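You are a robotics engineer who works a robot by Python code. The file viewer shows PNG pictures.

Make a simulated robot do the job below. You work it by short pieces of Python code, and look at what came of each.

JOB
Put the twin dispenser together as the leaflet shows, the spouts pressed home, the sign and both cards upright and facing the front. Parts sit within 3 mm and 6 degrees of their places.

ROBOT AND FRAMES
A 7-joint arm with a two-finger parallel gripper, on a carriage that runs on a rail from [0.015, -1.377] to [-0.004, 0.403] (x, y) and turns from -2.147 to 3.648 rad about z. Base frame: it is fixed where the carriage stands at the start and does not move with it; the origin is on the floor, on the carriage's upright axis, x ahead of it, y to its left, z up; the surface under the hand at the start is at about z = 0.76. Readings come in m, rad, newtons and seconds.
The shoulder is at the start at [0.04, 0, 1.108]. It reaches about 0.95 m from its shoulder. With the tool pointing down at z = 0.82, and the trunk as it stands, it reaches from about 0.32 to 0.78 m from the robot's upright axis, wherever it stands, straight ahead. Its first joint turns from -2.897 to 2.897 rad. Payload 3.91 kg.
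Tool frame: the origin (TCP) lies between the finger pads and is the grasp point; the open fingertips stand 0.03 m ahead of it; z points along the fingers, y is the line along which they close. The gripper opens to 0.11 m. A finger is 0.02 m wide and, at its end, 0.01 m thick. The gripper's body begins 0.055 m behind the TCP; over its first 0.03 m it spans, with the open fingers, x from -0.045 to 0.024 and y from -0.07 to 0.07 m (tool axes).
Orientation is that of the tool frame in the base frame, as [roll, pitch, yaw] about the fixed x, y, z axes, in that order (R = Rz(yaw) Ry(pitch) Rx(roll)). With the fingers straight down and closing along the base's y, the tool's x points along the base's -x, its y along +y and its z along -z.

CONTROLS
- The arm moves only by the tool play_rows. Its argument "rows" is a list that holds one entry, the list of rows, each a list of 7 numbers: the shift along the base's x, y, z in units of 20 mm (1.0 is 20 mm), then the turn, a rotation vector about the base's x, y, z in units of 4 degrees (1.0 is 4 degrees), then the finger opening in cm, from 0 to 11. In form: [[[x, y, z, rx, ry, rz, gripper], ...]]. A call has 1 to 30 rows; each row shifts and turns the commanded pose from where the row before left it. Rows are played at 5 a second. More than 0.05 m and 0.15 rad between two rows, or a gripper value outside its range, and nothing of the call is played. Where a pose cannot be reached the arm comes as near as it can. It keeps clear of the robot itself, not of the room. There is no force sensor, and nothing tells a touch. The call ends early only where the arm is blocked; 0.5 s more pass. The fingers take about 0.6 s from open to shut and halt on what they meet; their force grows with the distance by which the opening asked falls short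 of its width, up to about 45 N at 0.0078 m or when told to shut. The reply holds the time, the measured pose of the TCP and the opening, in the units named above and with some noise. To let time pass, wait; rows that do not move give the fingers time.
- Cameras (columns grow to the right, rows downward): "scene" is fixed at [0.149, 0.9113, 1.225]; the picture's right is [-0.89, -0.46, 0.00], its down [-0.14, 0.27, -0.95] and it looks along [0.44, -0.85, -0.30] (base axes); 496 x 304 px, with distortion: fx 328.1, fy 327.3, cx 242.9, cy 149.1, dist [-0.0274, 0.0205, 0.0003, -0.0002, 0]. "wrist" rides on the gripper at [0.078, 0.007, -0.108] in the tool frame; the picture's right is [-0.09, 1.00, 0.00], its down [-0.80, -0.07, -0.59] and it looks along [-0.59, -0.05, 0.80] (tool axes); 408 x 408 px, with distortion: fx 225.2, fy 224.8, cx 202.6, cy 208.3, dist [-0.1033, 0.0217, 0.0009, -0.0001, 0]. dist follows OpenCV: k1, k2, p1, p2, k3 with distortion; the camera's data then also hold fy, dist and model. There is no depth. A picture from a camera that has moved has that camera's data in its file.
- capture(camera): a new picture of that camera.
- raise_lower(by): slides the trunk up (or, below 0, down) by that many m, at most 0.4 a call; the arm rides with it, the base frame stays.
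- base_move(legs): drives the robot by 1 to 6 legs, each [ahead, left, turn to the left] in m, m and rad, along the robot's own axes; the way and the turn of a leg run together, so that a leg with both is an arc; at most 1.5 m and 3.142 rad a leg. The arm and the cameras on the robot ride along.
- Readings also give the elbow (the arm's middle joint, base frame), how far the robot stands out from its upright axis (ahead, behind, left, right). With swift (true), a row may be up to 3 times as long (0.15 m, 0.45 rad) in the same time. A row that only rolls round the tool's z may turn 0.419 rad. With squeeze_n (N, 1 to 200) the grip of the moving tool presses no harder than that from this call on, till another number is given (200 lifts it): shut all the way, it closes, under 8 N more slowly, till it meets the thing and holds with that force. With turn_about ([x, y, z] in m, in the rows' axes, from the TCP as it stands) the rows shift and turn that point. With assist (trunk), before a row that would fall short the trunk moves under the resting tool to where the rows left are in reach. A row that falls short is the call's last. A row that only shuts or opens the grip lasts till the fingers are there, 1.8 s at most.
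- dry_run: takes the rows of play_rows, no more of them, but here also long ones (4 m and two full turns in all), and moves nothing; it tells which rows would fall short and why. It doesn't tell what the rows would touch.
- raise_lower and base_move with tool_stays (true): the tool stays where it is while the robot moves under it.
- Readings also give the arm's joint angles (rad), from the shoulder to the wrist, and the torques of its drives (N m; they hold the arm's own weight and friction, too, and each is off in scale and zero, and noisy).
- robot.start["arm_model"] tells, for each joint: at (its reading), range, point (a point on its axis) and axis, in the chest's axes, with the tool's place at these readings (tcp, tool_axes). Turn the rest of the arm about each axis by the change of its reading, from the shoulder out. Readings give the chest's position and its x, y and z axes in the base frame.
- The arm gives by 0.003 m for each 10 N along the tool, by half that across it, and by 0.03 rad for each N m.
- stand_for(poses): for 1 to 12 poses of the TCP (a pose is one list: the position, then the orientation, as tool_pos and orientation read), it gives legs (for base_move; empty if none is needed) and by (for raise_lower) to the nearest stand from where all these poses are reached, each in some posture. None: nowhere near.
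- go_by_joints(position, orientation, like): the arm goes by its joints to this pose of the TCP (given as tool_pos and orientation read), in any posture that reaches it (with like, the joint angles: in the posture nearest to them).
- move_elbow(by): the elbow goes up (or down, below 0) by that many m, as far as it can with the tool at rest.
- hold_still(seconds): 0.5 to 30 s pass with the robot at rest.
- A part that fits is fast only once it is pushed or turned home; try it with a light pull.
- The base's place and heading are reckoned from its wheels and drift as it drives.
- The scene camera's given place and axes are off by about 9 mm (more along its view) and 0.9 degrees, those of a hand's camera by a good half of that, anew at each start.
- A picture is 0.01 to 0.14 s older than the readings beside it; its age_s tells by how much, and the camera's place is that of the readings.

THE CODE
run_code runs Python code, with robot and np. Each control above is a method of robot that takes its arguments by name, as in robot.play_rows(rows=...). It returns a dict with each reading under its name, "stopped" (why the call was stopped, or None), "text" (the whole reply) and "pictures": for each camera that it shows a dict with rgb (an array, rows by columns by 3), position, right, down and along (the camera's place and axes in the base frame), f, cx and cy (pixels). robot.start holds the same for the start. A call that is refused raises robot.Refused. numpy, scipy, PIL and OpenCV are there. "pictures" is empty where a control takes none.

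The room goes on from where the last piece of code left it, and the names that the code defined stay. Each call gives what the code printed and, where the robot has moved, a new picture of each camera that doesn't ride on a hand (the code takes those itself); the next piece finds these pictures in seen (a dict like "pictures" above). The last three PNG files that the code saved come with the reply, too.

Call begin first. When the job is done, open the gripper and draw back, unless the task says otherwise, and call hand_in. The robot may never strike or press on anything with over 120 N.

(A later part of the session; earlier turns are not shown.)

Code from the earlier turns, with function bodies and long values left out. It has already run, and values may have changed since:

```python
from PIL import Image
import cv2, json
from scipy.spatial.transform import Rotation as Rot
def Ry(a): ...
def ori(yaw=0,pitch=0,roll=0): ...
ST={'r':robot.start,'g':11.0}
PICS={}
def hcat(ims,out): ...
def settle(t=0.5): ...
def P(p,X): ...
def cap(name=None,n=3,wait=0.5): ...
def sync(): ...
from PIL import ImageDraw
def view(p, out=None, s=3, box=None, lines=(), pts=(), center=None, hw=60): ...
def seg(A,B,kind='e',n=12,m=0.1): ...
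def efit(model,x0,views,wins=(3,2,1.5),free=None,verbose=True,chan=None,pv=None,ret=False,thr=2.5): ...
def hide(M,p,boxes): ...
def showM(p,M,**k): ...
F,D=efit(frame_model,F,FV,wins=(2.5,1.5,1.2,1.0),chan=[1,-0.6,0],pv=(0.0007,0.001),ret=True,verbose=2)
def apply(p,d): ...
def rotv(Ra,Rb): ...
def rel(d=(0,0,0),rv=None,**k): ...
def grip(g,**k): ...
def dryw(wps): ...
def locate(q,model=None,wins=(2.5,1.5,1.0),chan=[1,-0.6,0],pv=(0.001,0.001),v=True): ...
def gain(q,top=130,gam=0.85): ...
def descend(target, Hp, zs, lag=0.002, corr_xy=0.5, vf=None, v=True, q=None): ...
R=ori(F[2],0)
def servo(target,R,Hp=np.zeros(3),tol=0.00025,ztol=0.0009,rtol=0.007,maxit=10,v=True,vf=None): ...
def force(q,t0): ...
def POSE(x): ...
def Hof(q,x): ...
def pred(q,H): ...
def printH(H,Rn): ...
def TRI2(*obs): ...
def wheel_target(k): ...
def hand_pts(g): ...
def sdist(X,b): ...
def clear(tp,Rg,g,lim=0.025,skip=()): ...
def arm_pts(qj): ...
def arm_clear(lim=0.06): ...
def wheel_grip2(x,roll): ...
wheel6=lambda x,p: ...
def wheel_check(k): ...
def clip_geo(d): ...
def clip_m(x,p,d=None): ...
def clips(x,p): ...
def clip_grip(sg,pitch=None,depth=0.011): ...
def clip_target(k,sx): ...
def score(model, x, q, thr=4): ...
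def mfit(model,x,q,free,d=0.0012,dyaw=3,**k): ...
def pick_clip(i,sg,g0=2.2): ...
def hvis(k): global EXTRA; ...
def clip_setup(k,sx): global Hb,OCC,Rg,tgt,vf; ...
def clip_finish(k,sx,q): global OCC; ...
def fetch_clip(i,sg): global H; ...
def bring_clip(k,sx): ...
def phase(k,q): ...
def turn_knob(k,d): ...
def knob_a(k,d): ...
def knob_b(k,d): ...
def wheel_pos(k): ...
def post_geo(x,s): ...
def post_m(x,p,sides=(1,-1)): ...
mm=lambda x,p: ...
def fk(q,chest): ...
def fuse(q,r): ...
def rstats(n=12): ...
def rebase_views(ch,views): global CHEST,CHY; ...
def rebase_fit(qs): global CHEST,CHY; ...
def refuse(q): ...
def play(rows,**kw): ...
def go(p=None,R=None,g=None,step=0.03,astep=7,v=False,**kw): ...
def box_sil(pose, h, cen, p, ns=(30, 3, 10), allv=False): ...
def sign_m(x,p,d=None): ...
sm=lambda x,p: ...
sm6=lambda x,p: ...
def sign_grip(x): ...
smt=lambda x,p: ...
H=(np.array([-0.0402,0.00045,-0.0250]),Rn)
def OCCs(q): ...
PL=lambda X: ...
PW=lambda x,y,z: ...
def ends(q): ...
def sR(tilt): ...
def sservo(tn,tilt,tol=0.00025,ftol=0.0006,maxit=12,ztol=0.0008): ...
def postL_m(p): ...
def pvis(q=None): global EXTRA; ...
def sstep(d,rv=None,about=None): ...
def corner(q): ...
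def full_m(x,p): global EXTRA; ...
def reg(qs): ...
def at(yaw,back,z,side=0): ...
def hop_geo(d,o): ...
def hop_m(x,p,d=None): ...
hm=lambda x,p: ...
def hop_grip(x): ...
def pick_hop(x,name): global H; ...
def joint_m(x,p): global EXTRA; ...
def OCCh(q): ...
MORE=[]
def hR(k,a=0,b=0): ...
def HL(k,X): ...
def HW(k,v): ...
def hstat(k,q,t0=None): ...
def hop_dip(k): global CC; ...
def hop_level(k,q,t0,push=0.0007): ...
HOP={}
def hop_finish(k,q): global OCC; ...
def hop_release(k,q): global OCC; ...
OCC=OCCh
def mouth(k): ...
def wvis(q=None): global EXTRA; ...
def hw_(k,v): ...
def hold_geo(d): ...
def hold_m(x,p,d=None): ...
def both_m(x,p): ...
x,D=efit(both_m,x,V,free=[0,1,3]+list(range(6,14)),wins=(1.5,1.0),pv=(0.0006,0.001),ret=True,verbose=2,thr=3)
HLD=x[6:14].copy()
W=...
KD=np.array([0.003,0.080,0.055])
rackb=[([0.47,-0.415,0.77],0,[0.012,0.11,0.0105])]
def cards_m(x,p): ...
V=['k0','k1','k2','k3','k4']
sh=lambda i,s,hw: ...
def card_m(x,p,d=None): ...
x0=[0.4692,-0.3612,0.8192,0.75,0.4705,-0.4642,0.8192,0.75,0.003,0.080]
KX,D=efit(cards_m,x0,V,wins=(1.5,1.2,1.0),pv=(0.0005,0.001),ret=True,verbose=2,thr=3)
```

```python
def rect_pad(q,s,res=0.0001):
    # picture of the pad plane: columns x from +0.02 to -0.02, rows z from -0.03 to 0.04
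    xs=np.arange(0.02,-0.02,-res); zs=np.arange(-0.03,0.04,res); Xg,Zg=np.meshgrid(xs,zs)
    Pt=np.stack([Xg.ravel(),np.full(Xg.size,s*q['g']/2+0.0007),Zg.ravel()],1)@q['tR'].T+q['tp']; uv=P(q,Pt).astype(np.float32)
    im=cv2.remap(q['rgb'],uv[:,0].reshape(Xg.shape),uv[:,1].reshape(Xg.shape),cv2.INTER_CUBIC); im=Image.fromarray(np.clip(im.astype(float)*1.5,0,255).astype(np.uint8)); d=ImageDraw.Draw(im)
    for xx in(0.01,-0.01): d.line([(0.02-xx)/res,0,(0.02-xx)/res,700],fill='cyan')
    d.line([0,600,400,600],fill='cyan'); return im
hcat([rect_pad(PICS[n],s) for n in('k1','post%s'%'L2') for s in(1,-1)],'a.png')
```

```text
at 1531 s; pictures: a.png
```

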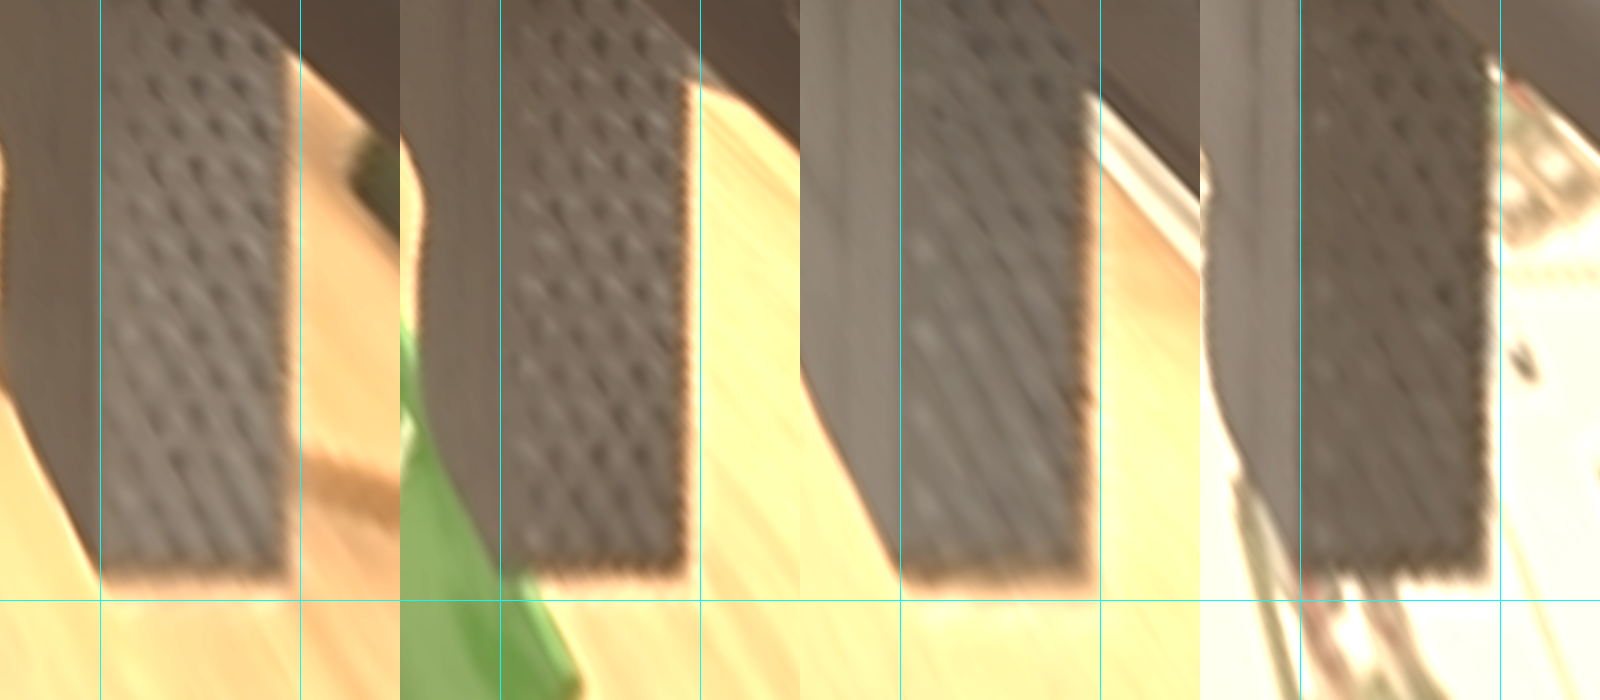

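```python
KD=np.array([0.0027,0.0796,0.055]); KP=2.0
def card_grip(x):
    c,Rr=POSE([*x[:4],0,0]); Rg=ori(x[3],KP); return c+Rr@[0.0015,0,-0.020]-Rg@np.array([-0.0097,0.0007,0.0308]),Rg
def pick_card(x):
    global H
    x=np.array([*x[:4],0,0.]); xs=x.copy(); tp,Rg=card_grip(x); m=lambda x,p:hide(card_m(x,p),p,rackb)
    go(tp+[0,0,0.07],Rg,g=8.8); sync(); go(tp+[0,0,0.03],Rg,step=0.012)
    for j,h in enumerate((0.03,0.026,0,0,0,0,0,0)):
        q=cap(n=4); x=efit(m,x,[q],free=[0,1,3],wins=(1.8,1.2,1),thr=3,verbose=False); tp,Rg=card_grip(x); e=tp+[0,0,h]-q['tp']; er=rotv(Rg,q['tR'])
        print(np.round(x[:4],4),'e',np.round(e*1000,2),np.round(np.degrees(er),2)); assert np.linalg.norm(x[:3]-xs[:3])<0.003
        if (h==0 and abs(e[0])<0.0003 and abs(e[1])<0.0005 and abs(e[2])<0.001) or j==7: break
        rel(e*(1 if np.linalg.norm(e)>0.003 else 0.6),er*(0.8 if np.linalg.norm(er)>0.006 else 0),step=0.008)
    a=showM(q,m(x,q),s=8,center=x[:3]-[0,0,0.02],hw=(100,40)); Rn=ori(0,KP).T; H=Hof(q,x); printH(H,Rn); a.save('a.png')
    print('grip',grip(7.0,squeeze_n=10)); settle(0.8); q=cap(n=5); print(q['g']); x=efit(m,x,[q],free=[0,1,3],wins=(1.8,1.2,1),thr=3); H=Hof(q,x); printH(H,Rn)
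    rel([0,0,0.008],step=0.004); q=cap(n=5); x=efit(m,pred(q,H),[q],free=[0,1,3],wins=(1.8,1.2,1),thr=3); printH(Hof(q,x),Rn); print(q['g'])
    showM(q,m(pred(q,H),q),s=8,center=x[:3]-[0,0,0.02],hw=(100,40),out='b.png'); return q
go([0.465,-0.44,0.92],ori(40,0)); q=pick_card(KX[4:8])
```

```text
[ 0.4698 -0.4641  0.8193  0.5782] e [0.38 0.84 1.17] [ 0.11 -0.05  0.03]
[ 0.4699 -0.4641  0.8193  0.5176] e [-0.45  0.46 -3.98] [ 0.08 -0.05 -0.02]
[ 0.4698 -0.4646  0.8193  0.7273] e [ -0.81   0.27 -25.41] [ 0.19 -0.12  0.18]
[ 0.4702 -0.4643  0.8193  0.652 ] e [ 0.85 -0.69  0.7 ] [ 0.15 -0.07  0.1 ]
[ 0.4702 -0.4641  0.8193  0.6263] e [ 0.88  0.15 -0.99] [ 0.13 -0.04  0.08]
[ 0.4699 -0.464   0.8193  0.6795] e [-0.13 -0.31 -0.7 ] [ 0.14 -0.05  0.11]
H [-8.75  0.44 11.45] rot [-0.14 -0.05 -0.11]
grip 0.079
0.079
fit [ 0.4699 -0.4638  0.8193  0.7119  0.      0.    ] n 47 med px 0.1 
H [-8.71  0.61 11.38] rot [-0.14 -0.05 -0.12]
fit [ 0.4701 -0.4642  0.8272  0.7362  0.03    0.0306] n 53 med px 0.09 
H [-8.72  0.52 11.38] rot [-0.14 -0.05 -0.15]
0.079
at 1547 s; pictures: scene, a.png, b.png
```

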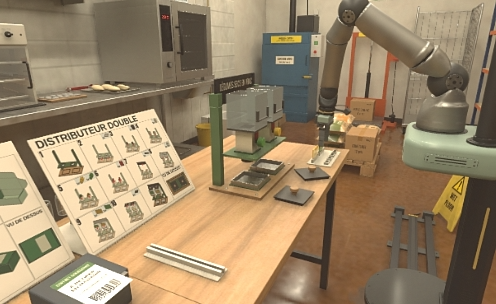

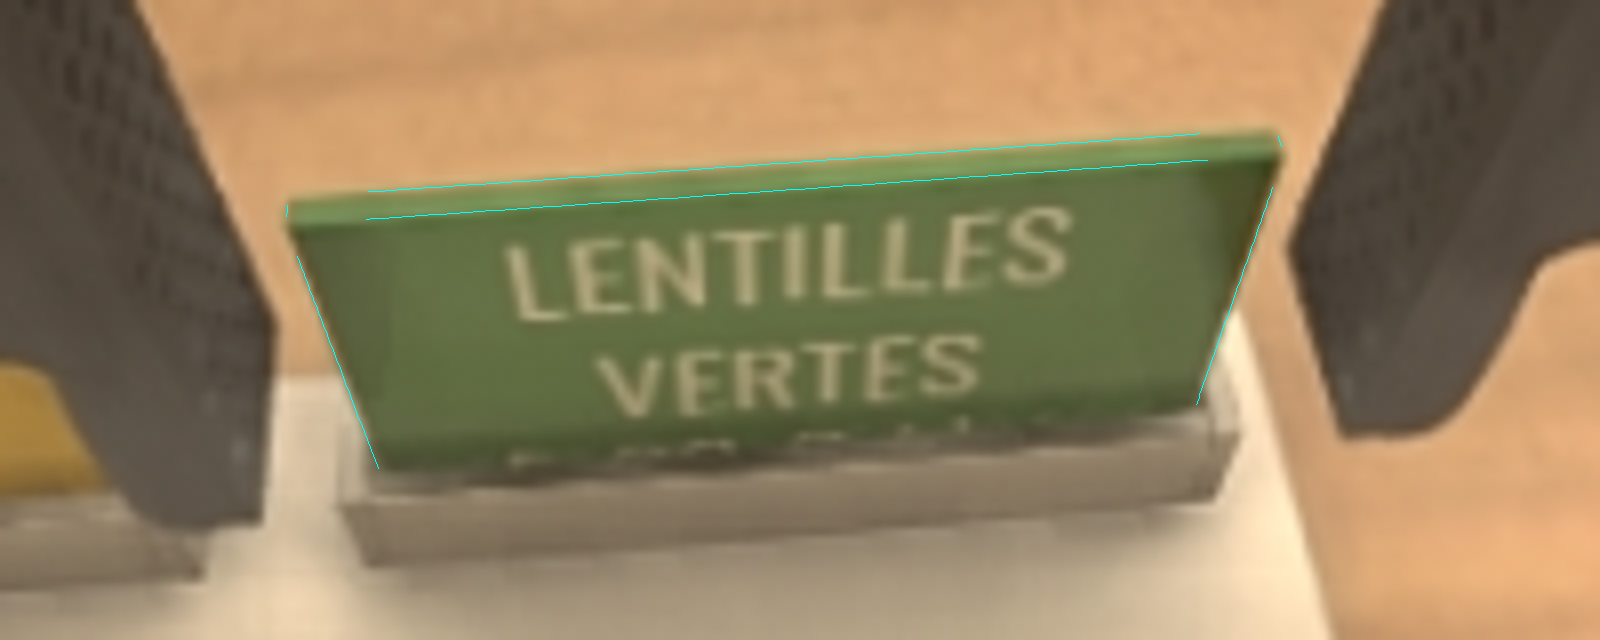

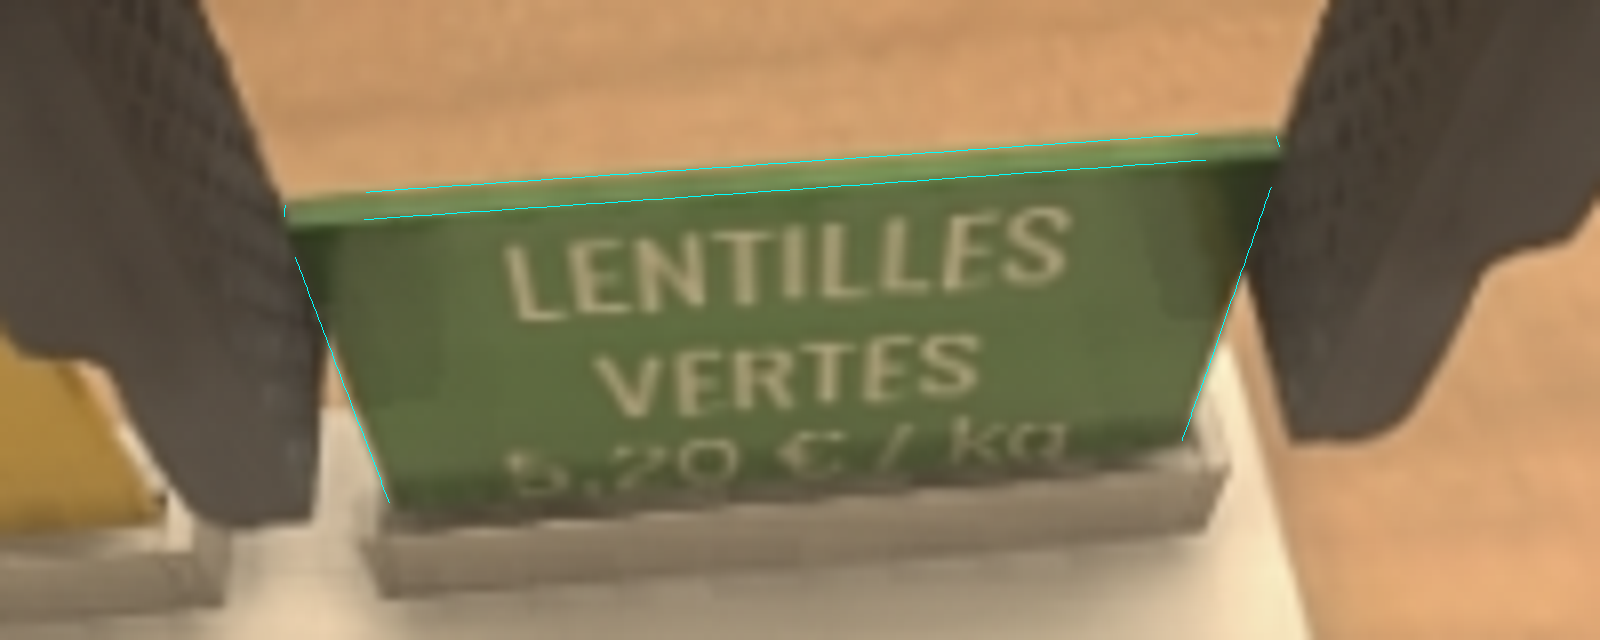

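```python
def card_check():
    global H
    m=lambda x,p:hide(card_m(x,p),p,rackb); Rn=ori(0,KP).T
    settle(5); q=cap(n=5); x=efit(m,pred(q,H),[q],free=[0,1,3],wins=(1.8,1.2,1),thr=3); printH(Hof(q,x),Rn); print(q['g'])
    assert np.linalg.norm(Hof(q,x)[0]-H[0])<0.0004
    rel([0,0,0.02],step=0.006); rel([0.06,0,0.01],step=0.015); q=cap(n=10); print(q['g'])
    mh=lambda x,p:card_m(x,p,[KD[0],KD[1],x[6]])
    x=efit(mh,[*pred(q,H),0.055],[q],free=[0,1,3,5,6],wins=(3,2,1.2,1),thr=3,verbose=2); printH(Hof(q,x[:6]),Rn)
    x2=efit(card_m,pred(q,H),[q],free=[0,1,3,4,5],wins=(2,1.2,1),thr=3,verbose=2); printH(Hof(q,x2),Rn)
    x3=efit(card_m,pred(q,H),[q],wins=(2,1.2,1),thr=3,verbose=2); printH(Hof(q,x3),Rn)
    showM(q,mh(x,q),s=8,center=x[:3]-[0,0,0.025],hw=(100,45),out='a.png'); return q,x,x2
q,x,x2=card_check()
```

```text
fit [ 0.47   -0.4642  0.8272  0.7217  0.0312  0.0292] n 53 med px 0.09 
H [-8.72  0.54 11.38] rot [-0.14 -0.05 -0.13]
0.079
0.079
fit [ 0.5293 -0.4642  0.8564  0.7947 -0.0714  0.0326  0.0548] n 75 med px 0.08 sd*1e3 [  0.05   0.52 420.04 580.28   0.2 ]
H [-8.71  0.43 11.38] rot [-0.23 -0.05 -0.24]
fit [ 0.5293 -0.4642  0.8564  0.7635 -0.2132 -0.0054] n 75 med px 0.08 sd*1e3 [  0.06   0.52 416.72 107.49 574.94]
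H [-8.7   0.46 11.38] rot [-0.2  -0.19 -0.21]
fit [ 0.5294 -0.4642  0.8563  0.7839 -0.1685  0.0323] n 75 med px 0.07 sd*1e3 [  0.27   0.52   0.35 418.91 157.18 579.41]
H [-8.8   0.42 11.51] rot [-0.23 -0.15 -0.23]
at 1556 s; pictures: scene, a.png
```

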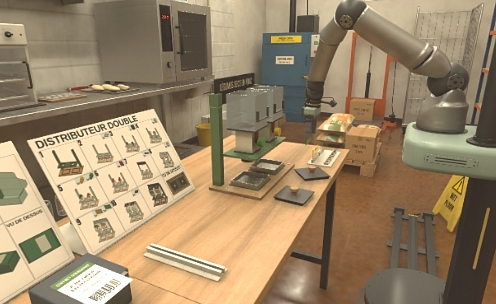

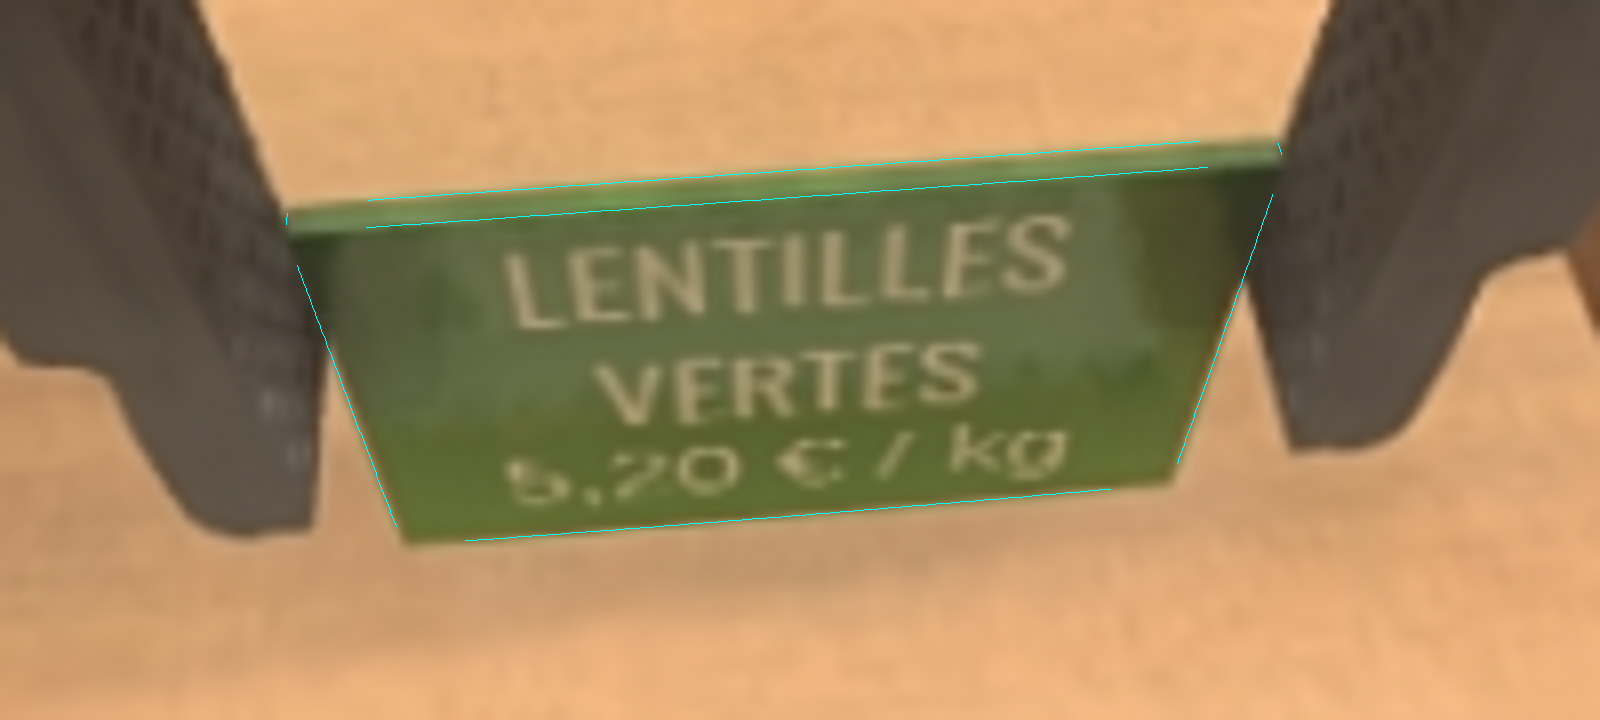

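```python
H=Hof(q,x2); H=(np.array([H[0][0],0.0005,H[0][2]]),H[1]); KB=H[0]+H[1]@[0.0015,0,-0.055]
def OCCk(q):
    c=q['tp']+q['tR']@H[0]; Rr=q['tR']@H[1]; yaw=np.degrees(np.arctan2(Rr[1,0],Rr[0,0]))
    return [(c+Rr@np.array([0,0,zz]),yaw,np.array([0.0025,0.0412,0.0145])) for zz in(-0.013,-0.0425)]
def kvis(k):
    def f(q=None):
        q=q or cap(); x=HOP[k]; c,Rr=POSE(x); hb=[(c+Rr@np.array([-0.053,0,-0.064]),x[3],np.array([0.005,0.046,0.0185]))]; r=q
        for wins in((3,2),(1.3,1)):
            ob=OCC(r) if OCC else []
            M=hide(hold_m(x,r),r,ob)*2+hide(hop_m(x,r),r,hb+ob)
            r=locate(q if wins[0]==3 else r,model=lambda x,p:M,v=False,chan=None,wins=wins,pv=(0.0012,0.0008))
        r['raw']=q; r['M']=M; return r
    return f
def KL(k,X): c,Rr=POSE(HOP[k]); return (np.array(X)-c)@Rr-[-0.0499,0,-0.048]
def KW(k,v): c,Rr=POSE(HOP[k]); return c+Rr@(np.array(v,float)+[-0.0499,0,-0.048])
def kR(k,t): return POSE(HOP[k])[1]@Ry(-t)@H[1].T
def kstat(k,q,t0=None):
    print('KB',np.round(KL(k,q['tp']+q['tR']@KB)*1000,2),'raw',np.round(KL(k,q['raw']['tp']+q['raw']['tR']@KB)*1000,2),'tip',np.round(KL(k,q['tp']+q['tR']@[-0.0103,0,0.0308])[[0,2]]*1000,2),'rot',np.round(np.degrees(rotv(q['tR'],ST['R'])),2),'F',None if t0 is None else np.round(force(q,t0)[:3],1))
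def bring_card(k):
    global OCC
    OCC=OCCk; Rg=kR(k,3); tp=KW(k,[-0.012,0,0.004])-Rg@KB; print(tp)
    go([0.51,-0.42,1.0],step=0.025); go([0.50,-0.33,1.10],Rg,step=0.025); go([0.51,tp[1],1.10],step=0.025); sync(); go(tp,Rg,step=0.01)
    q=servo(KW(k,[-0.004,0,0.004]),Rg,KB,tol=0.0005,vf=kvis(k),maxit=4); kstat(k,q)
    x=efit(card_m,pred(q,H),[q],free=[0,1,3,4,5],wins=(1.5,1),thr=3); printH(Hof(q,x),H[1])
    showM(gain(q,200),q['M']+card_m(pred(q,H),q),s=8,center=KW(k,[0,0,0.01]),hw=(100,65),out='a.png'); return q
q=bring_card('L')
```

```text
[ 0.5354 -0.0182  1.0998]
  servo 0 [ 7.26 -0.67 -0.38] [-0.09 -0.06 -0.35]
  servo 4 [-0.45 -0.31 -0.77] [-0.09 -0.04  0.16]
KB [-3.54  0.3   4.77] raw [-4.72  0.16  4.76] tip [-4.68 40.4 ] rot [0.13 0.07 0.03] F None
fit [ 0.5535 -0.0171  1.09    0.7588 -2.9866 -0.3191] n 66 med px 0.08 
H [-8.68  0.69 11.38] rot [ 0.29 -0.02  0.02]
at 1568 s; pictures: scene, a.png
```

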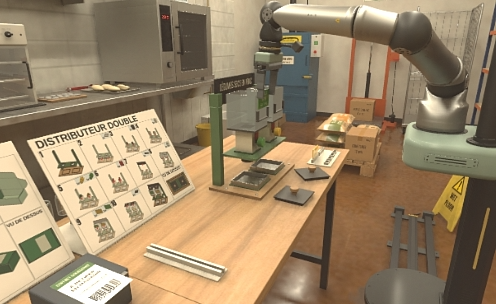

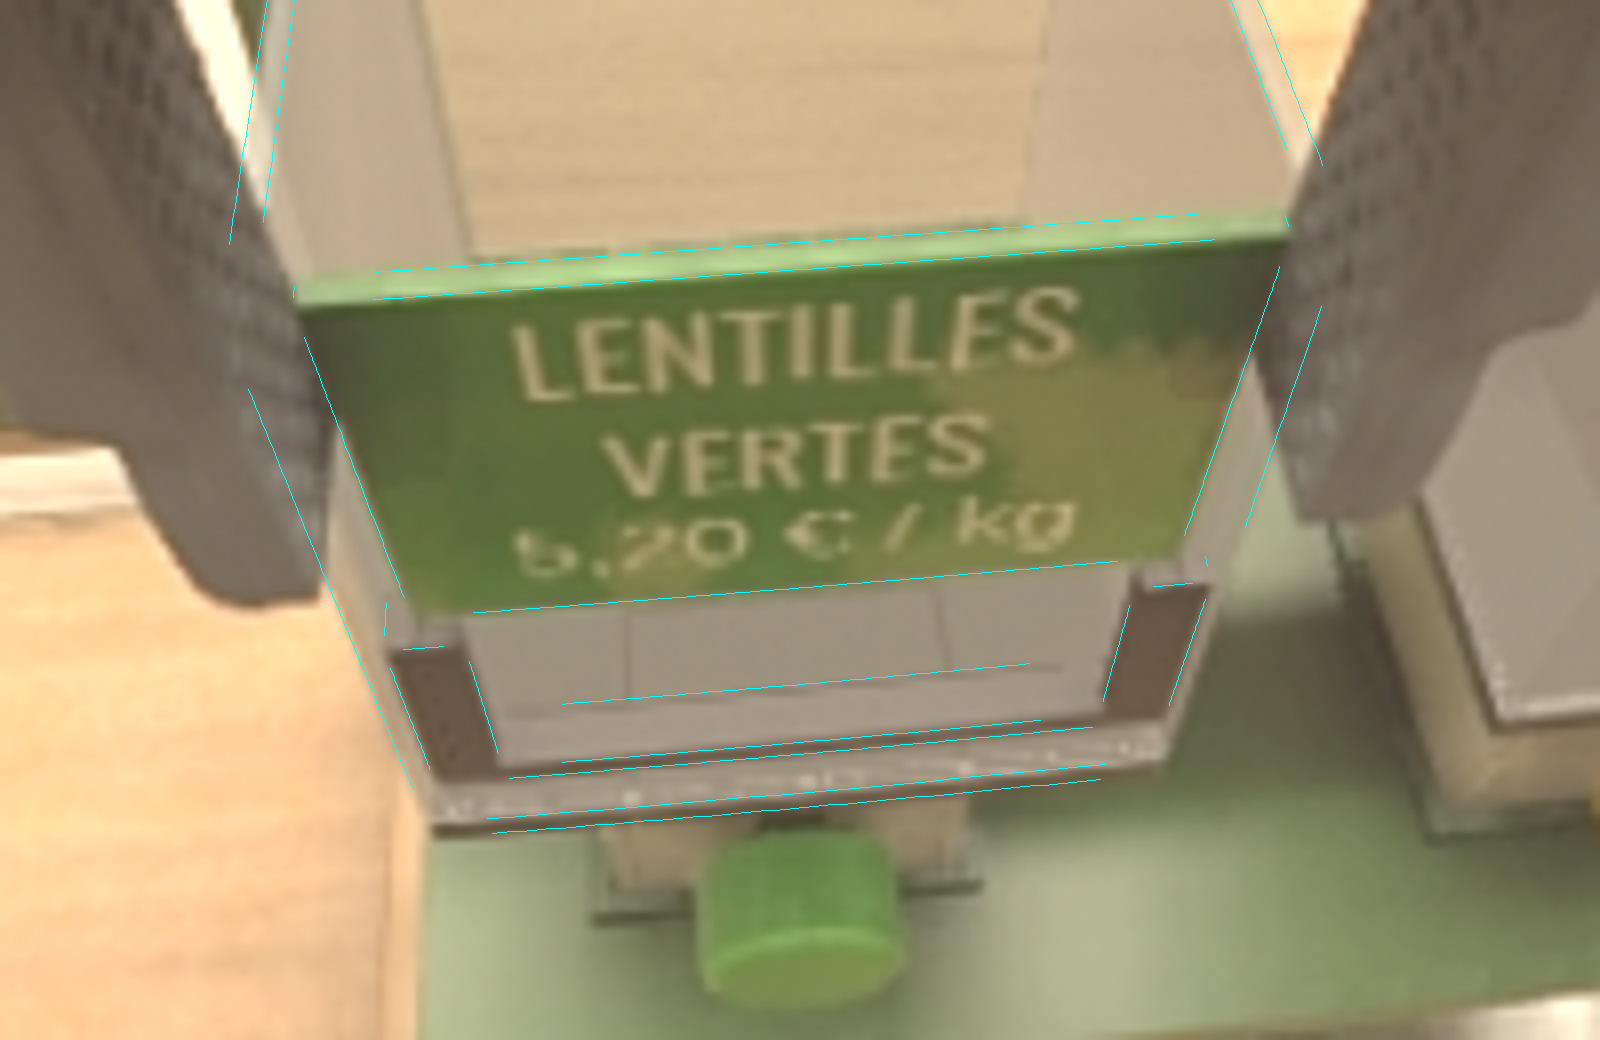

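```python
def card_enter(k,x=-0.0001,y=0.0):
    vf=kvis(k); Rg=kR(k,3)
    q=servo(KW(k,[-0.0012,y,0.0025]),Rg,KB,tol=0.0005,vf=vf,maxit=3); kstat(k,q)
    q=servo(KW(k,[x,y,0.002]),Rg,KB,tol=0.0003,vf=vf,maxit=8); t0=q['tq']; kstat(k,q,t0)
    ok,q=descend(KW(k,[x,y,0]),KB,KW(k,[0,0,0])[2]+np.array([0.0005,-0.001,-0.0025,-0.004]),q=q,vf=vf,lag=0.0014); kstat(k,q,t0)
    xx=efit(card_m,pred(q,H),[q],free=[0,1,3,4,5],wins=(2,1.5,1),thr=3); printH(Hof(q,xx),H[1])
    showM(gain(q,200),card_m(pred(q,H),q),s=12,center=KW(k,[0,0,0.005]),hw=(66,40),out='a.png'); return ok,q
ok,q=card_enter('L'); print(ok)
```

```text
servo 0 [ 2.4  -0.38 -2.16] [-0.08 -0.02  0.14]
  servo 3 [-0.23  0.45 -0.34] [-0.   -0.08  0.13]
KB [-0.97 -0.45  2.84] raw [-1.63 -0.42  3.09] tip [-2.09 38.47] rot [0.05 0.11 0.07] F None
  servo 0 [ 0.87  0.48 -0.83] [ 0.   -0.07  0.12]
  servo 3 [0.11 0.1  0.22] [-0.14 -0.04  0.13]
KB [-0.21 -0.1   1.78] raw [-0.42  0.19  1.57] tip [-1.35 37.41] rot [0.18 0.07 0.06] F [-0. -0. -0.]
  down to 1.0309 at [-0.12 -0.06  0.56] lag 0.1 rot [0.08 0.01 0.04] tq [  1.37 -22.11  -3.66]
  down to 1.0294 at [-0.01 -0.1  -0.63] lag 0.4 rot [0.17 0.03 0.06] tq [  1.45 -22.35  -3.85]
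  down to 1.0279 at [-0.03 -0.18 -2.68] lag -0.2 rot [0.14 0.02 0.11] tq [  1.61 -22.48  -3.62]
  down to 1.0264 at [-0.09 -0.18 -3.48] lag 0.5 rot [0.15 0.08 0.12] tq [  1.55 -22.5   -4.11]
KB [-0.19 -0.17 -3.48] raw [-0.58  0.16 -3.73] tip [-1.32 32.15] rot [0.15 0.08 0.12] F [-0.6 -0.1  0.5]
fit [ 0.557  -0.0176  1.0818  0.8576 -2.8347 -0.2348] n 69 med px 0.1 
H [-8.77  0.64 11.38] rot [0.22 0.13 0.  ]
True
at 1578 s; pictures: scene, a.png
```

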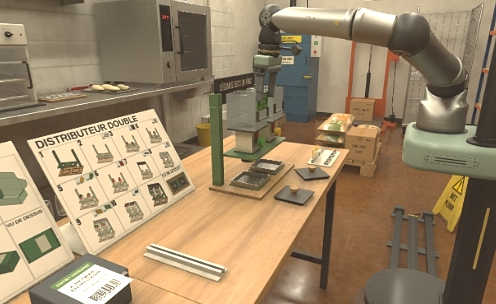

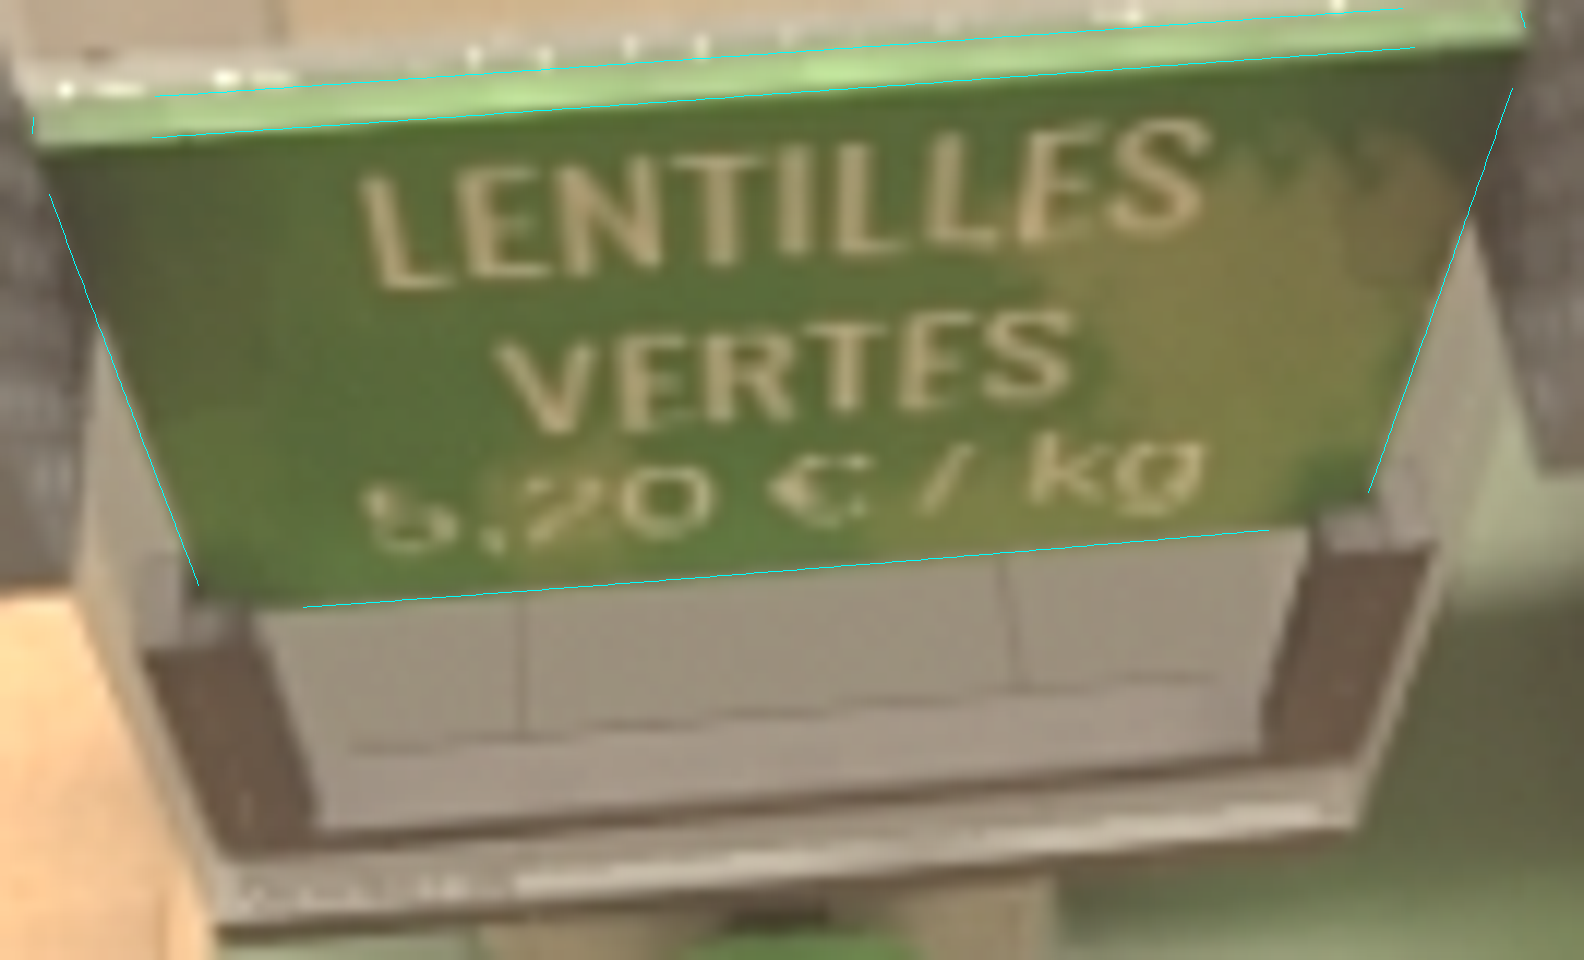

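```python
CARD={}
def card_finish(k,q):
    global OCC
    vf=kvis(k); z0=KW(k,[0,0,0])[2]; t0=q['tq']
    ok,q=descend(KW(k,[-0.0002,0,0]),KB,z0+np.array([-0.007,-0.011]),q=q,vf=vf,lag=0.0015); kstat(k,q,t0)
    if not ok: return False,q
    Rn_=kR(k,1.7); go(ST['p']+ST['R']@KB-Rn_@KB,Rn_)
    ok,q=descend(KW(k,[-0.0002,0,0]),KB,z0+np.array([-0.015,-0.020,-0.025,-0.028,-0.0295,-0.0307]),vf=vf,lag=0.0012); kstat(k,q,t0)
    xx=efit(card_m,pred(q,H),[q],free=[0,1,3,4,5],wins=(2,1.5,1),thr=3); printH(Hof(q,xx),H[1])
    if KL(k,q['tp']+q['tR']@KB)[2]>-0.028: return False,q
    grip(8.4); settle(0.6); rel([-0.012,0,0.004],step=0.005); grip(11); OCC=None; sync()
    go(KW(k,[-0.04,0,0.015]),ori(F[2],25),step=0.015,astep=5)
    c,Rr=POSE(HOP[k]); x0=[*KW(k,[-0.002,0,0.025]),*HOP[k][3:6]]; cb=[(KW(k,[-0.002,0,-0.0025]),HOP[k][3],np.array([0.002,0.0405,0.028]))]
    OCC=lambda q:cb; q=vf(cap(n=6)); OCC=None; MORE.append(cb[0])
    hb=[(c+Rr@bc,HOP[k][3],np.array(h)+0.0003) for bc,h in hold_geo(HLD)[1][2:]]
    m=lambda x,p:hide(card_m(x,p),p,hb); xx=efit(m,x0,[q],free=[1,2,5],wins=(2,1.2,1),thr=3); print('card rel',np.round((KL(k,xx[:3])-[-0.002,0,0.025])*1000,2),np.round(xx[3:]-HOP[k][3:6],2)); CARD[k]=xx
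    showM(gain(q,200),m(xx,q),s=8,center=KW(k,[0,0,-0.005]),hw=(100,70),out='a.png'); return True,q
ok,q=card_finish('L',q); print(ok)
```

```text
down to 1.0234 at [ 0.03 -0.1  -7.44] lag -0.4 rot [0.11 0.07 0.1 ] tq [  1.6  -22.57  -3.87]
  down to 1.0194 at [ -0.03  -0.37 -11.49] lag -0.5 rot [0.14 0.05 0.07] tq [  1.52 -22.08  -3.57]
KB [ -0.24  -0.35 -11.49] raw [  0.1   -0.31 -11.89] tip [-1.39 24.14] rot [0.14 0.05 0.07] F [0.6 0.7 0.5]
  down to 1.0154 at [ -0.32   0.02 -15.49] lag -0.5 rot [ 0.    0.11 -0.04] tq [  1.24 -22.91  -3.71]
  down to 1.0104 at [ -0.17   0.   -20.02] lag -0.0 rot [-0.03  0.15 -0.11] tq [  1.4  -22.75  -3.88]
  down to 1.0054 at [  0.7    0.4  -25.99] lag -1.0 rot [-0.01  0.11 -0.02] tq [  1.4  -22.96  -4.  ]
  down to 1.0024 at [  0.21  -0.43 -27.5 ] lag 0.5 rot [ 0.04  0.14 -0.03] tq [  1.48 -22.52  -3.92]
  down to 1.0009 at [  0.17  -0.42 -29.37] lag 0.1 rot [-0.03  0.14 -0.04] tq [  1.31 -22.35  -3.72]
  down to 0.9997 at [  0.62  -0.65 -30.49] lag 0.2 rot [ 0.05  0.12 -0.09] tq [  1.39 -22.01  -3.41]
KB [  0.4   -0.6  -30.49] raw [ -1.01   0.03 -30.1 ] tip [0.12 5.16] rot [ 0.05  0.12 -0.09] F [1.3 0.7 1.1]
fit [ 0.5588 -0.0189  1.0548  0.9694 -1.5323 -0.0759] n 61 med px 0.12 
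H [-8.7  -0.26 11.38] rot [ 0.    0.06 -0.1 ]
fit [ 0.5594 -0.0177  1.0557  0.9482 -0.0108 -0.5204] n 49 med px 0.26 
card rel [-0.   -0.22  0.32] [ 0.   0.  -0.4]
True
at 1595 s; pictures: scene, a.png
```

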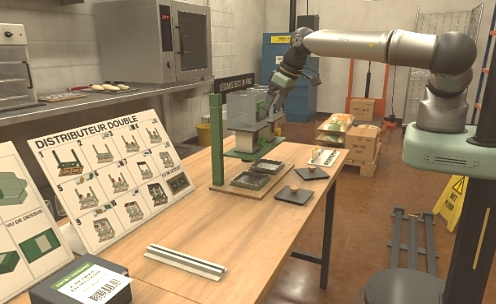

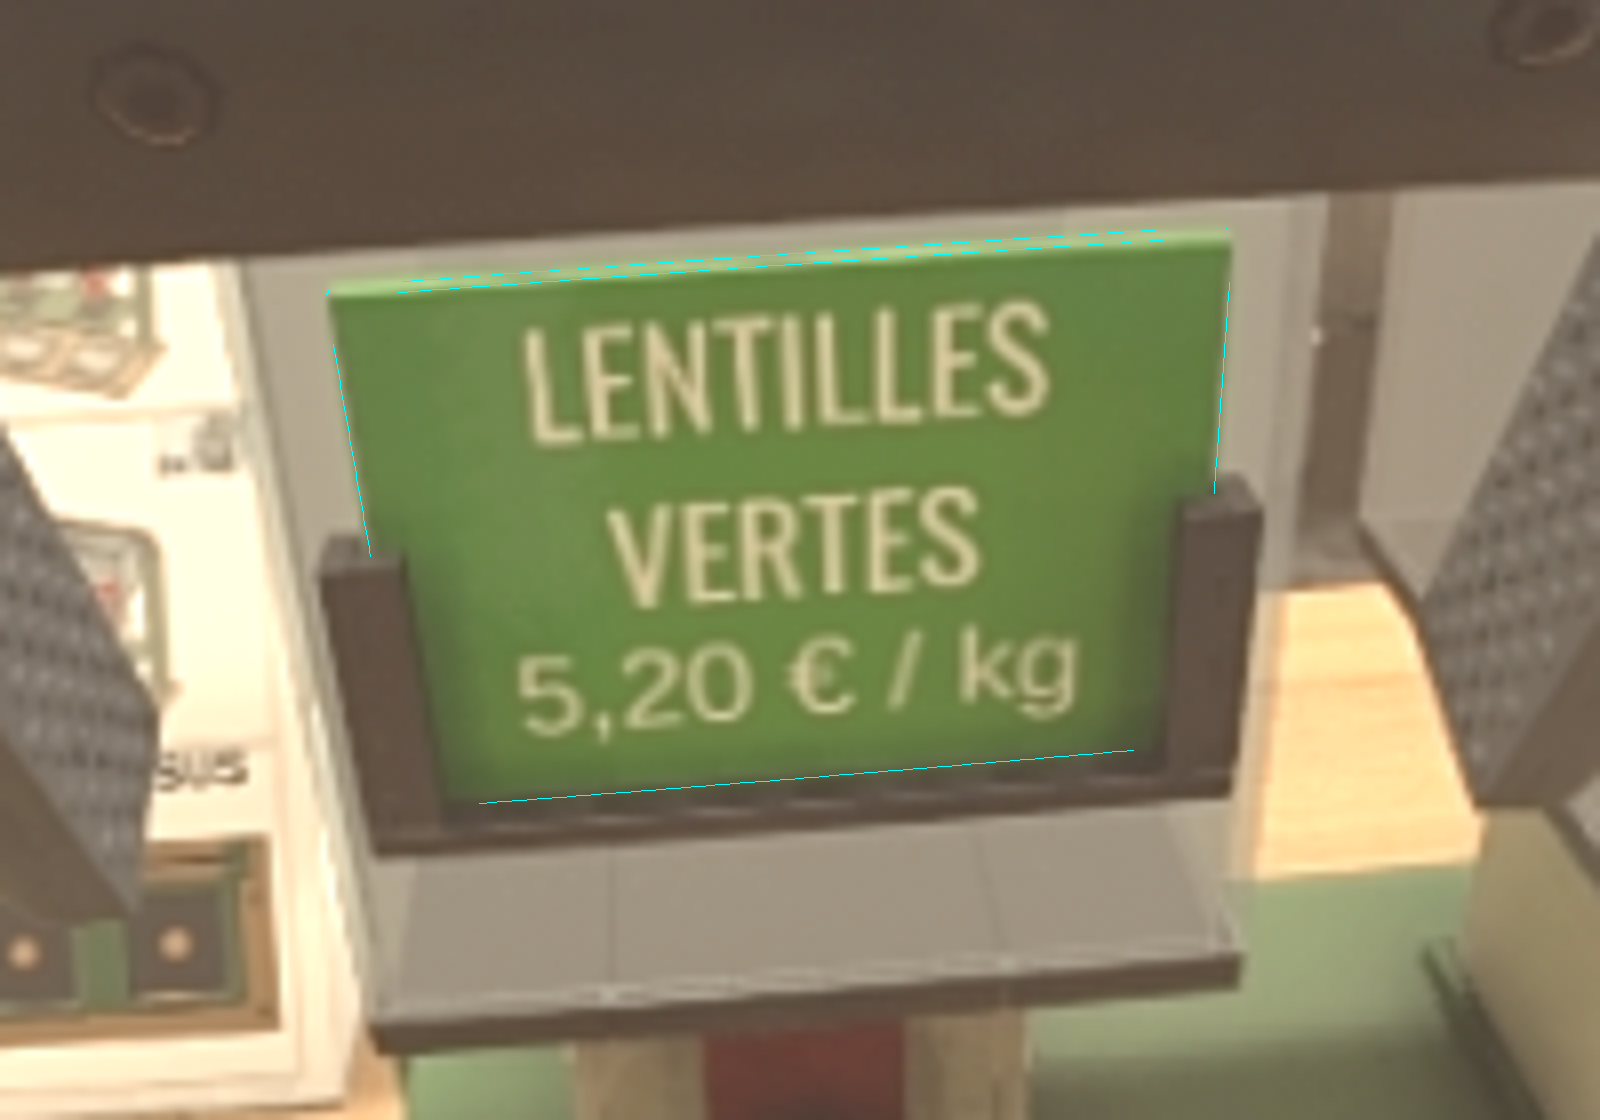

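```python
go([0.50,-0.03,1.08],ori(0,10)); go([0.49,-0.33,1.05],R); go([0.465,-0.36,0.93],R)
q=pick_card(KX[0:4]); q,x,x2=card_check()
```

```text
[ 0.4698 -0.3597  0.8194  0.8194] e [-0.24  0.88 -1.04] [0.19 0.   0.33]
[ 0.4688 -0.3602  0.8194  0.8716] e [-0.24  0.09 -4.14] [-0.23 -0.23 -0.05]
[ 0.4686 -0.3599  0.8194  0.885 ] e [ -0.26  -0.02 -26.  ] [-0.2  -0.24  0.01]
[ 0.4692 -0.3604  0.8194  0.7792] e [-0.31  0.18  0.49] [-0.23 -0.23 -0.16]
[ 0.4696 -0.3607  0.8194  0.8119] e [ 0.11 -0.43 -0.18] [-0.01  0.24 -0.07]
H [-8.95  0.25 10.98] rot [0.01 0.24 0.07]
grip 0.0794
0.0794
fit [ 0.4697 -0.3606  0.8194  0.7516  0.      0.    ] n 46 med px 0.07 
H [-9.    0.3  10.98] rot [0.01 0.24 0.13]
fit [ 0.4697 -0.361   0.8274  0.7214 -0.0338 -0.0412] n 52 med px 0.11 
H [-8.95  0.35 10.98] rot [0.02 0.24 0.15]
0.0794
fit [ 0.4697 -0.361   0.8273  0.7306 -0.0323 -0.0423] n 52 med px 0.1 
H [-8.96  0.34 10.98] rot [0.02 0.24 0.14]
0.0794
0.0794
fit [ 0.5289 -0.3599  0.8561  0.9677  0.0205  0.3625  0.0551] n 75 med px 0.1 sd*1e3 [  0.06   0.64 512.97 711.12   0.2 ]
H [-8.96  0.17 10.98] rot [-0.34  0.24 -0.1 ]
fit [ 0.5289 -0.3598  0.8561  0.9078  0.1234  0.2809] n 75 med px 0.1 sd*1e3 [  0.06   0.62 498.73 107.83 688.25]
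H [-8.98  0.25 10.98] rot [-0.25  0.34 -0.04]
fit [ 0.5284 -0.3597  0.8568  0.8227 -0.1012  0.1318] n 75 med px 0.08 sd*1e3 [  0.26   0.51   0.34 422.59 156.1  578.05]
H [-8.47  0.43 10.26] rot [-0.1   0.12  0.04]
at 1621 s; pictures: scene, b.png, a.png
```

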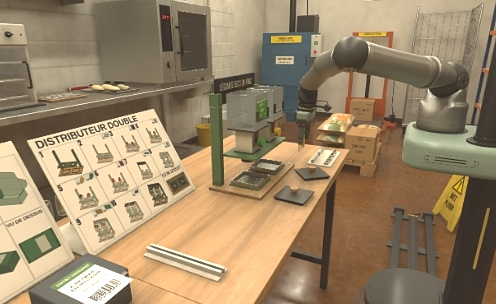

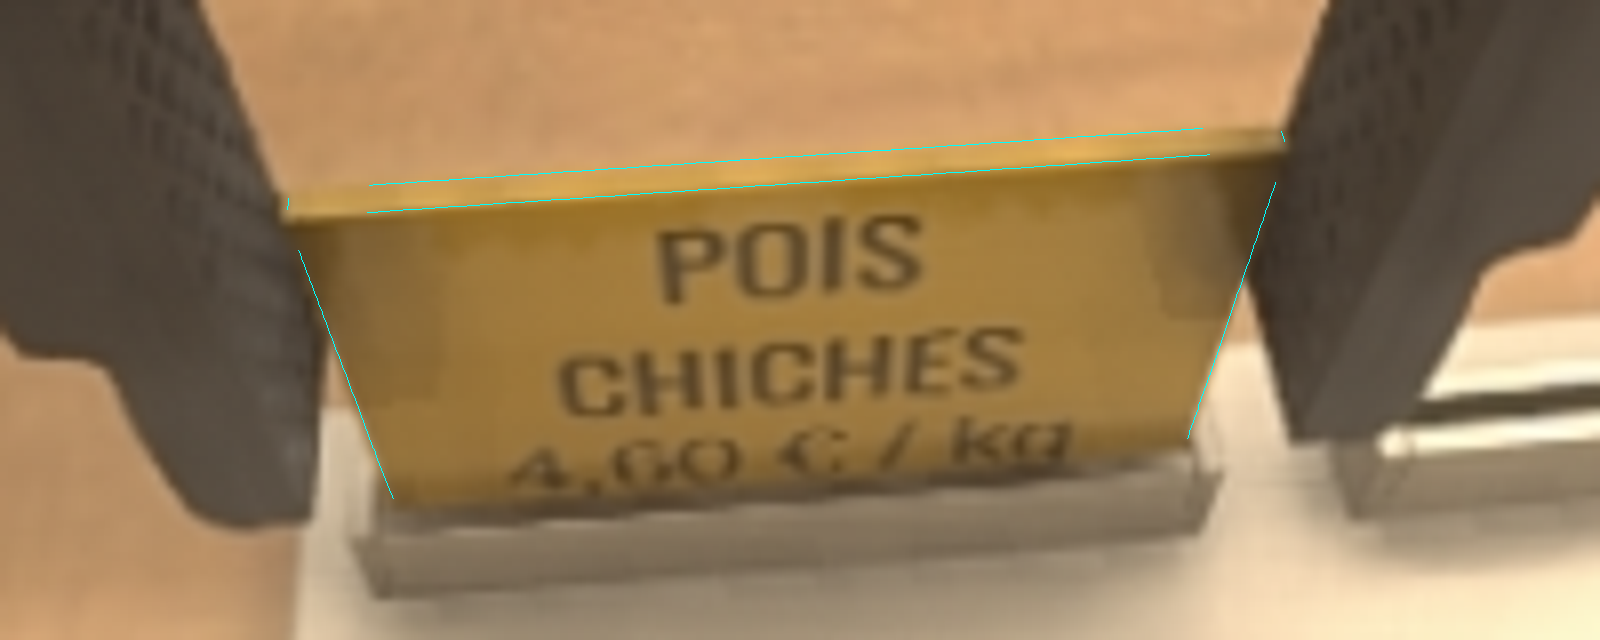

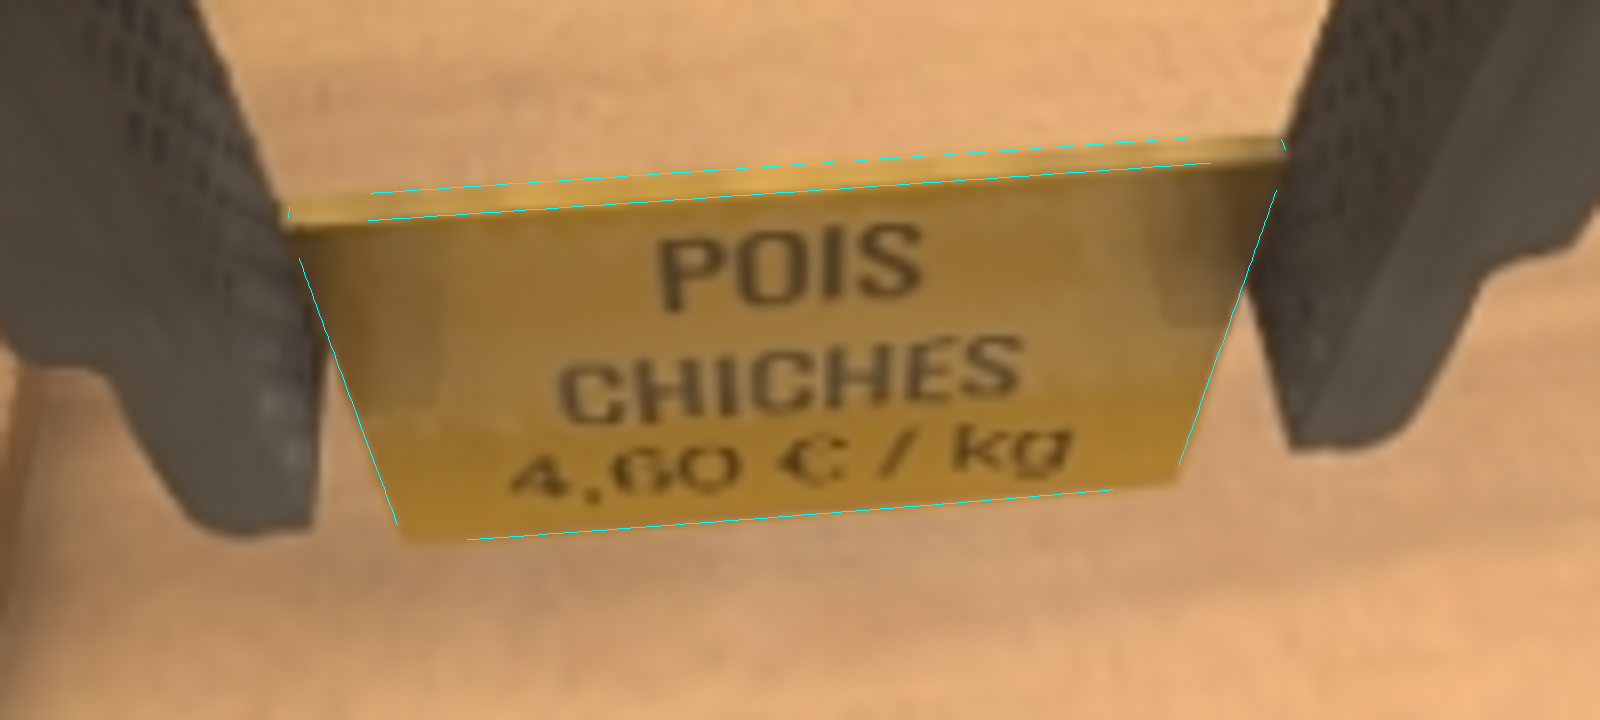

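```python
H=Hof(q,x2); H=(np.array([H[0][0]+0.0002,0.0004,H[0][2]-0.0002]),Rot.from_rotvec(np.radians([-0.1,0.25,0])).as_matrix()@ori(0,KP).T); KB=H[0]+H[1]@[0.0015,0,-0.055]
q2=cap(); xx=efit(card_m,pred(q2,H),[q2],free=[0,1,3,4,5],wins=(1.5,1),thr=3); printH(Hof(q2,xx),H[1])
def bring_card(k):
    global OCC
    OCC=OCCk; Rg=kR(k,3); tp=KW(k,[-0.012,0,0.004])-Rg@KB; print(tp)
    go([0.51,-0.35,1.0],step=0.025); go([0.50,-0.31,1.10],Rg,step=0.025); go([0.51,tp[1],1.10],step=0.025); sync(); go(tp,Rg,step=0.01)
    q=servo(KW(k,[-0.004,0,0.004]),Rg,KB,tol=0.0005,vf=kvis(k),maxit=4); kstat(k,q)
    x=efit(card_m,pred(q,H),[q],free=[0,1,3,4,5],wins=(1.5,1),thr=3); printH(Hof(q,x),H[1])
    showM(gain(q,200),q['M']+card_m(pred(q,H),q),s=8,center=KW(k,[0,0,0.01]),hw=(100,65),out='b.png'); return q
q=bring_card('R'); ok,q=card_enter('R'); print(ok)
```

```text
fit [ 0.5288 -0.3598  0.8564  0.8717  0.0714  0.26  ] n 75 med px 0.09 
H [-8.84  0.31 10.78] rot [-0.12  0.04 -0.01]
[ 0.5374 -0.1663  1.0992]
  servo 0 [ 6.73  0.84 -1.93] [-0.11  0.34 -0.18]
  servo 1 [-0.21 -0.   -0.32] [ 0.15 -0.1  -0.19]
KB [-3.79  0.    4.32] raw [-4.45  0.24  4.71] tip [-4.75 39.37] rot [-0.09 -0.08  0.29] F None
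fit [ 0.5554 -0.1654  1.0896  0.527  -2.7961 -0.4513] n 75 med px 0.08 
H [-8.83  0.69 10.79] rot [0.24 0.07 0.2 ]
  servo 0 [ 2.59  0.07 -1.81] [ 0.16 -0.1  -0.19]
  servo 1 [ 0.35  0.08 -0.83] [ 0.13 -0.09 -0.28]
KB [-1.55 -0.07  3.33] raw [-2.05  0.28  3.41] tip [-2.52 38.39] rot [-0.07 -0.1   0.39] F None
  servo 0 [ 1.5   0.09 -1.37] [ 0.13 -0.09 -0.27]
  servo 8 [ 0.31 -0.15  0.17] [ 0.17 -0.19 -0.21]
KB [-0.41  0.15  1.83] raw [-0.44  0.33  1.96] tip [-1.31 36.89] rot [-0.1   0.01  0.31] F [-0. -0. -0.]
  down to 1.0309 at [-0.35  0.14  0.92] lag 0.4 rot [-0.05 -0.02  0.36] tq [  1.43 -19.48  -4.68]
  down to 1.0294 at [-0.35  0.17 -0.29] lag 0.7 rot [-0.08 -0.02  0.32] tq [  1.5  -19.52  -4.87]
  down to 1.0279 at [-0.29  0.15 -2.4 ] lag 0.1 rot [-0.01 -0.01  0.37] tq [  1.44 -19.36  -4.52]
  down to 1.0264 at [-0.29  0.15 -3.93] lag 0.1 rot [-0.08 -0.04  0.25] tq [  1.2  -19.67  -4.84]
KB [-0.39  0.16 -3.93] raw [-1.06  0.27 -3.68] tip [-1.33 31.13] rot [-0.08 -0.04  0.25] F [ 0.6 -0.6 -1.2]
fit [ 0.5588 -0.1651  1.0814  0.4434 -2.8354 -0.5815] n 74 med px 0.09 
H [-8.75  0.78 10.78] rot [ 0.39 -0.01  0.24]
True
at 1643 s; pictures: scene, b.png, a.png
```

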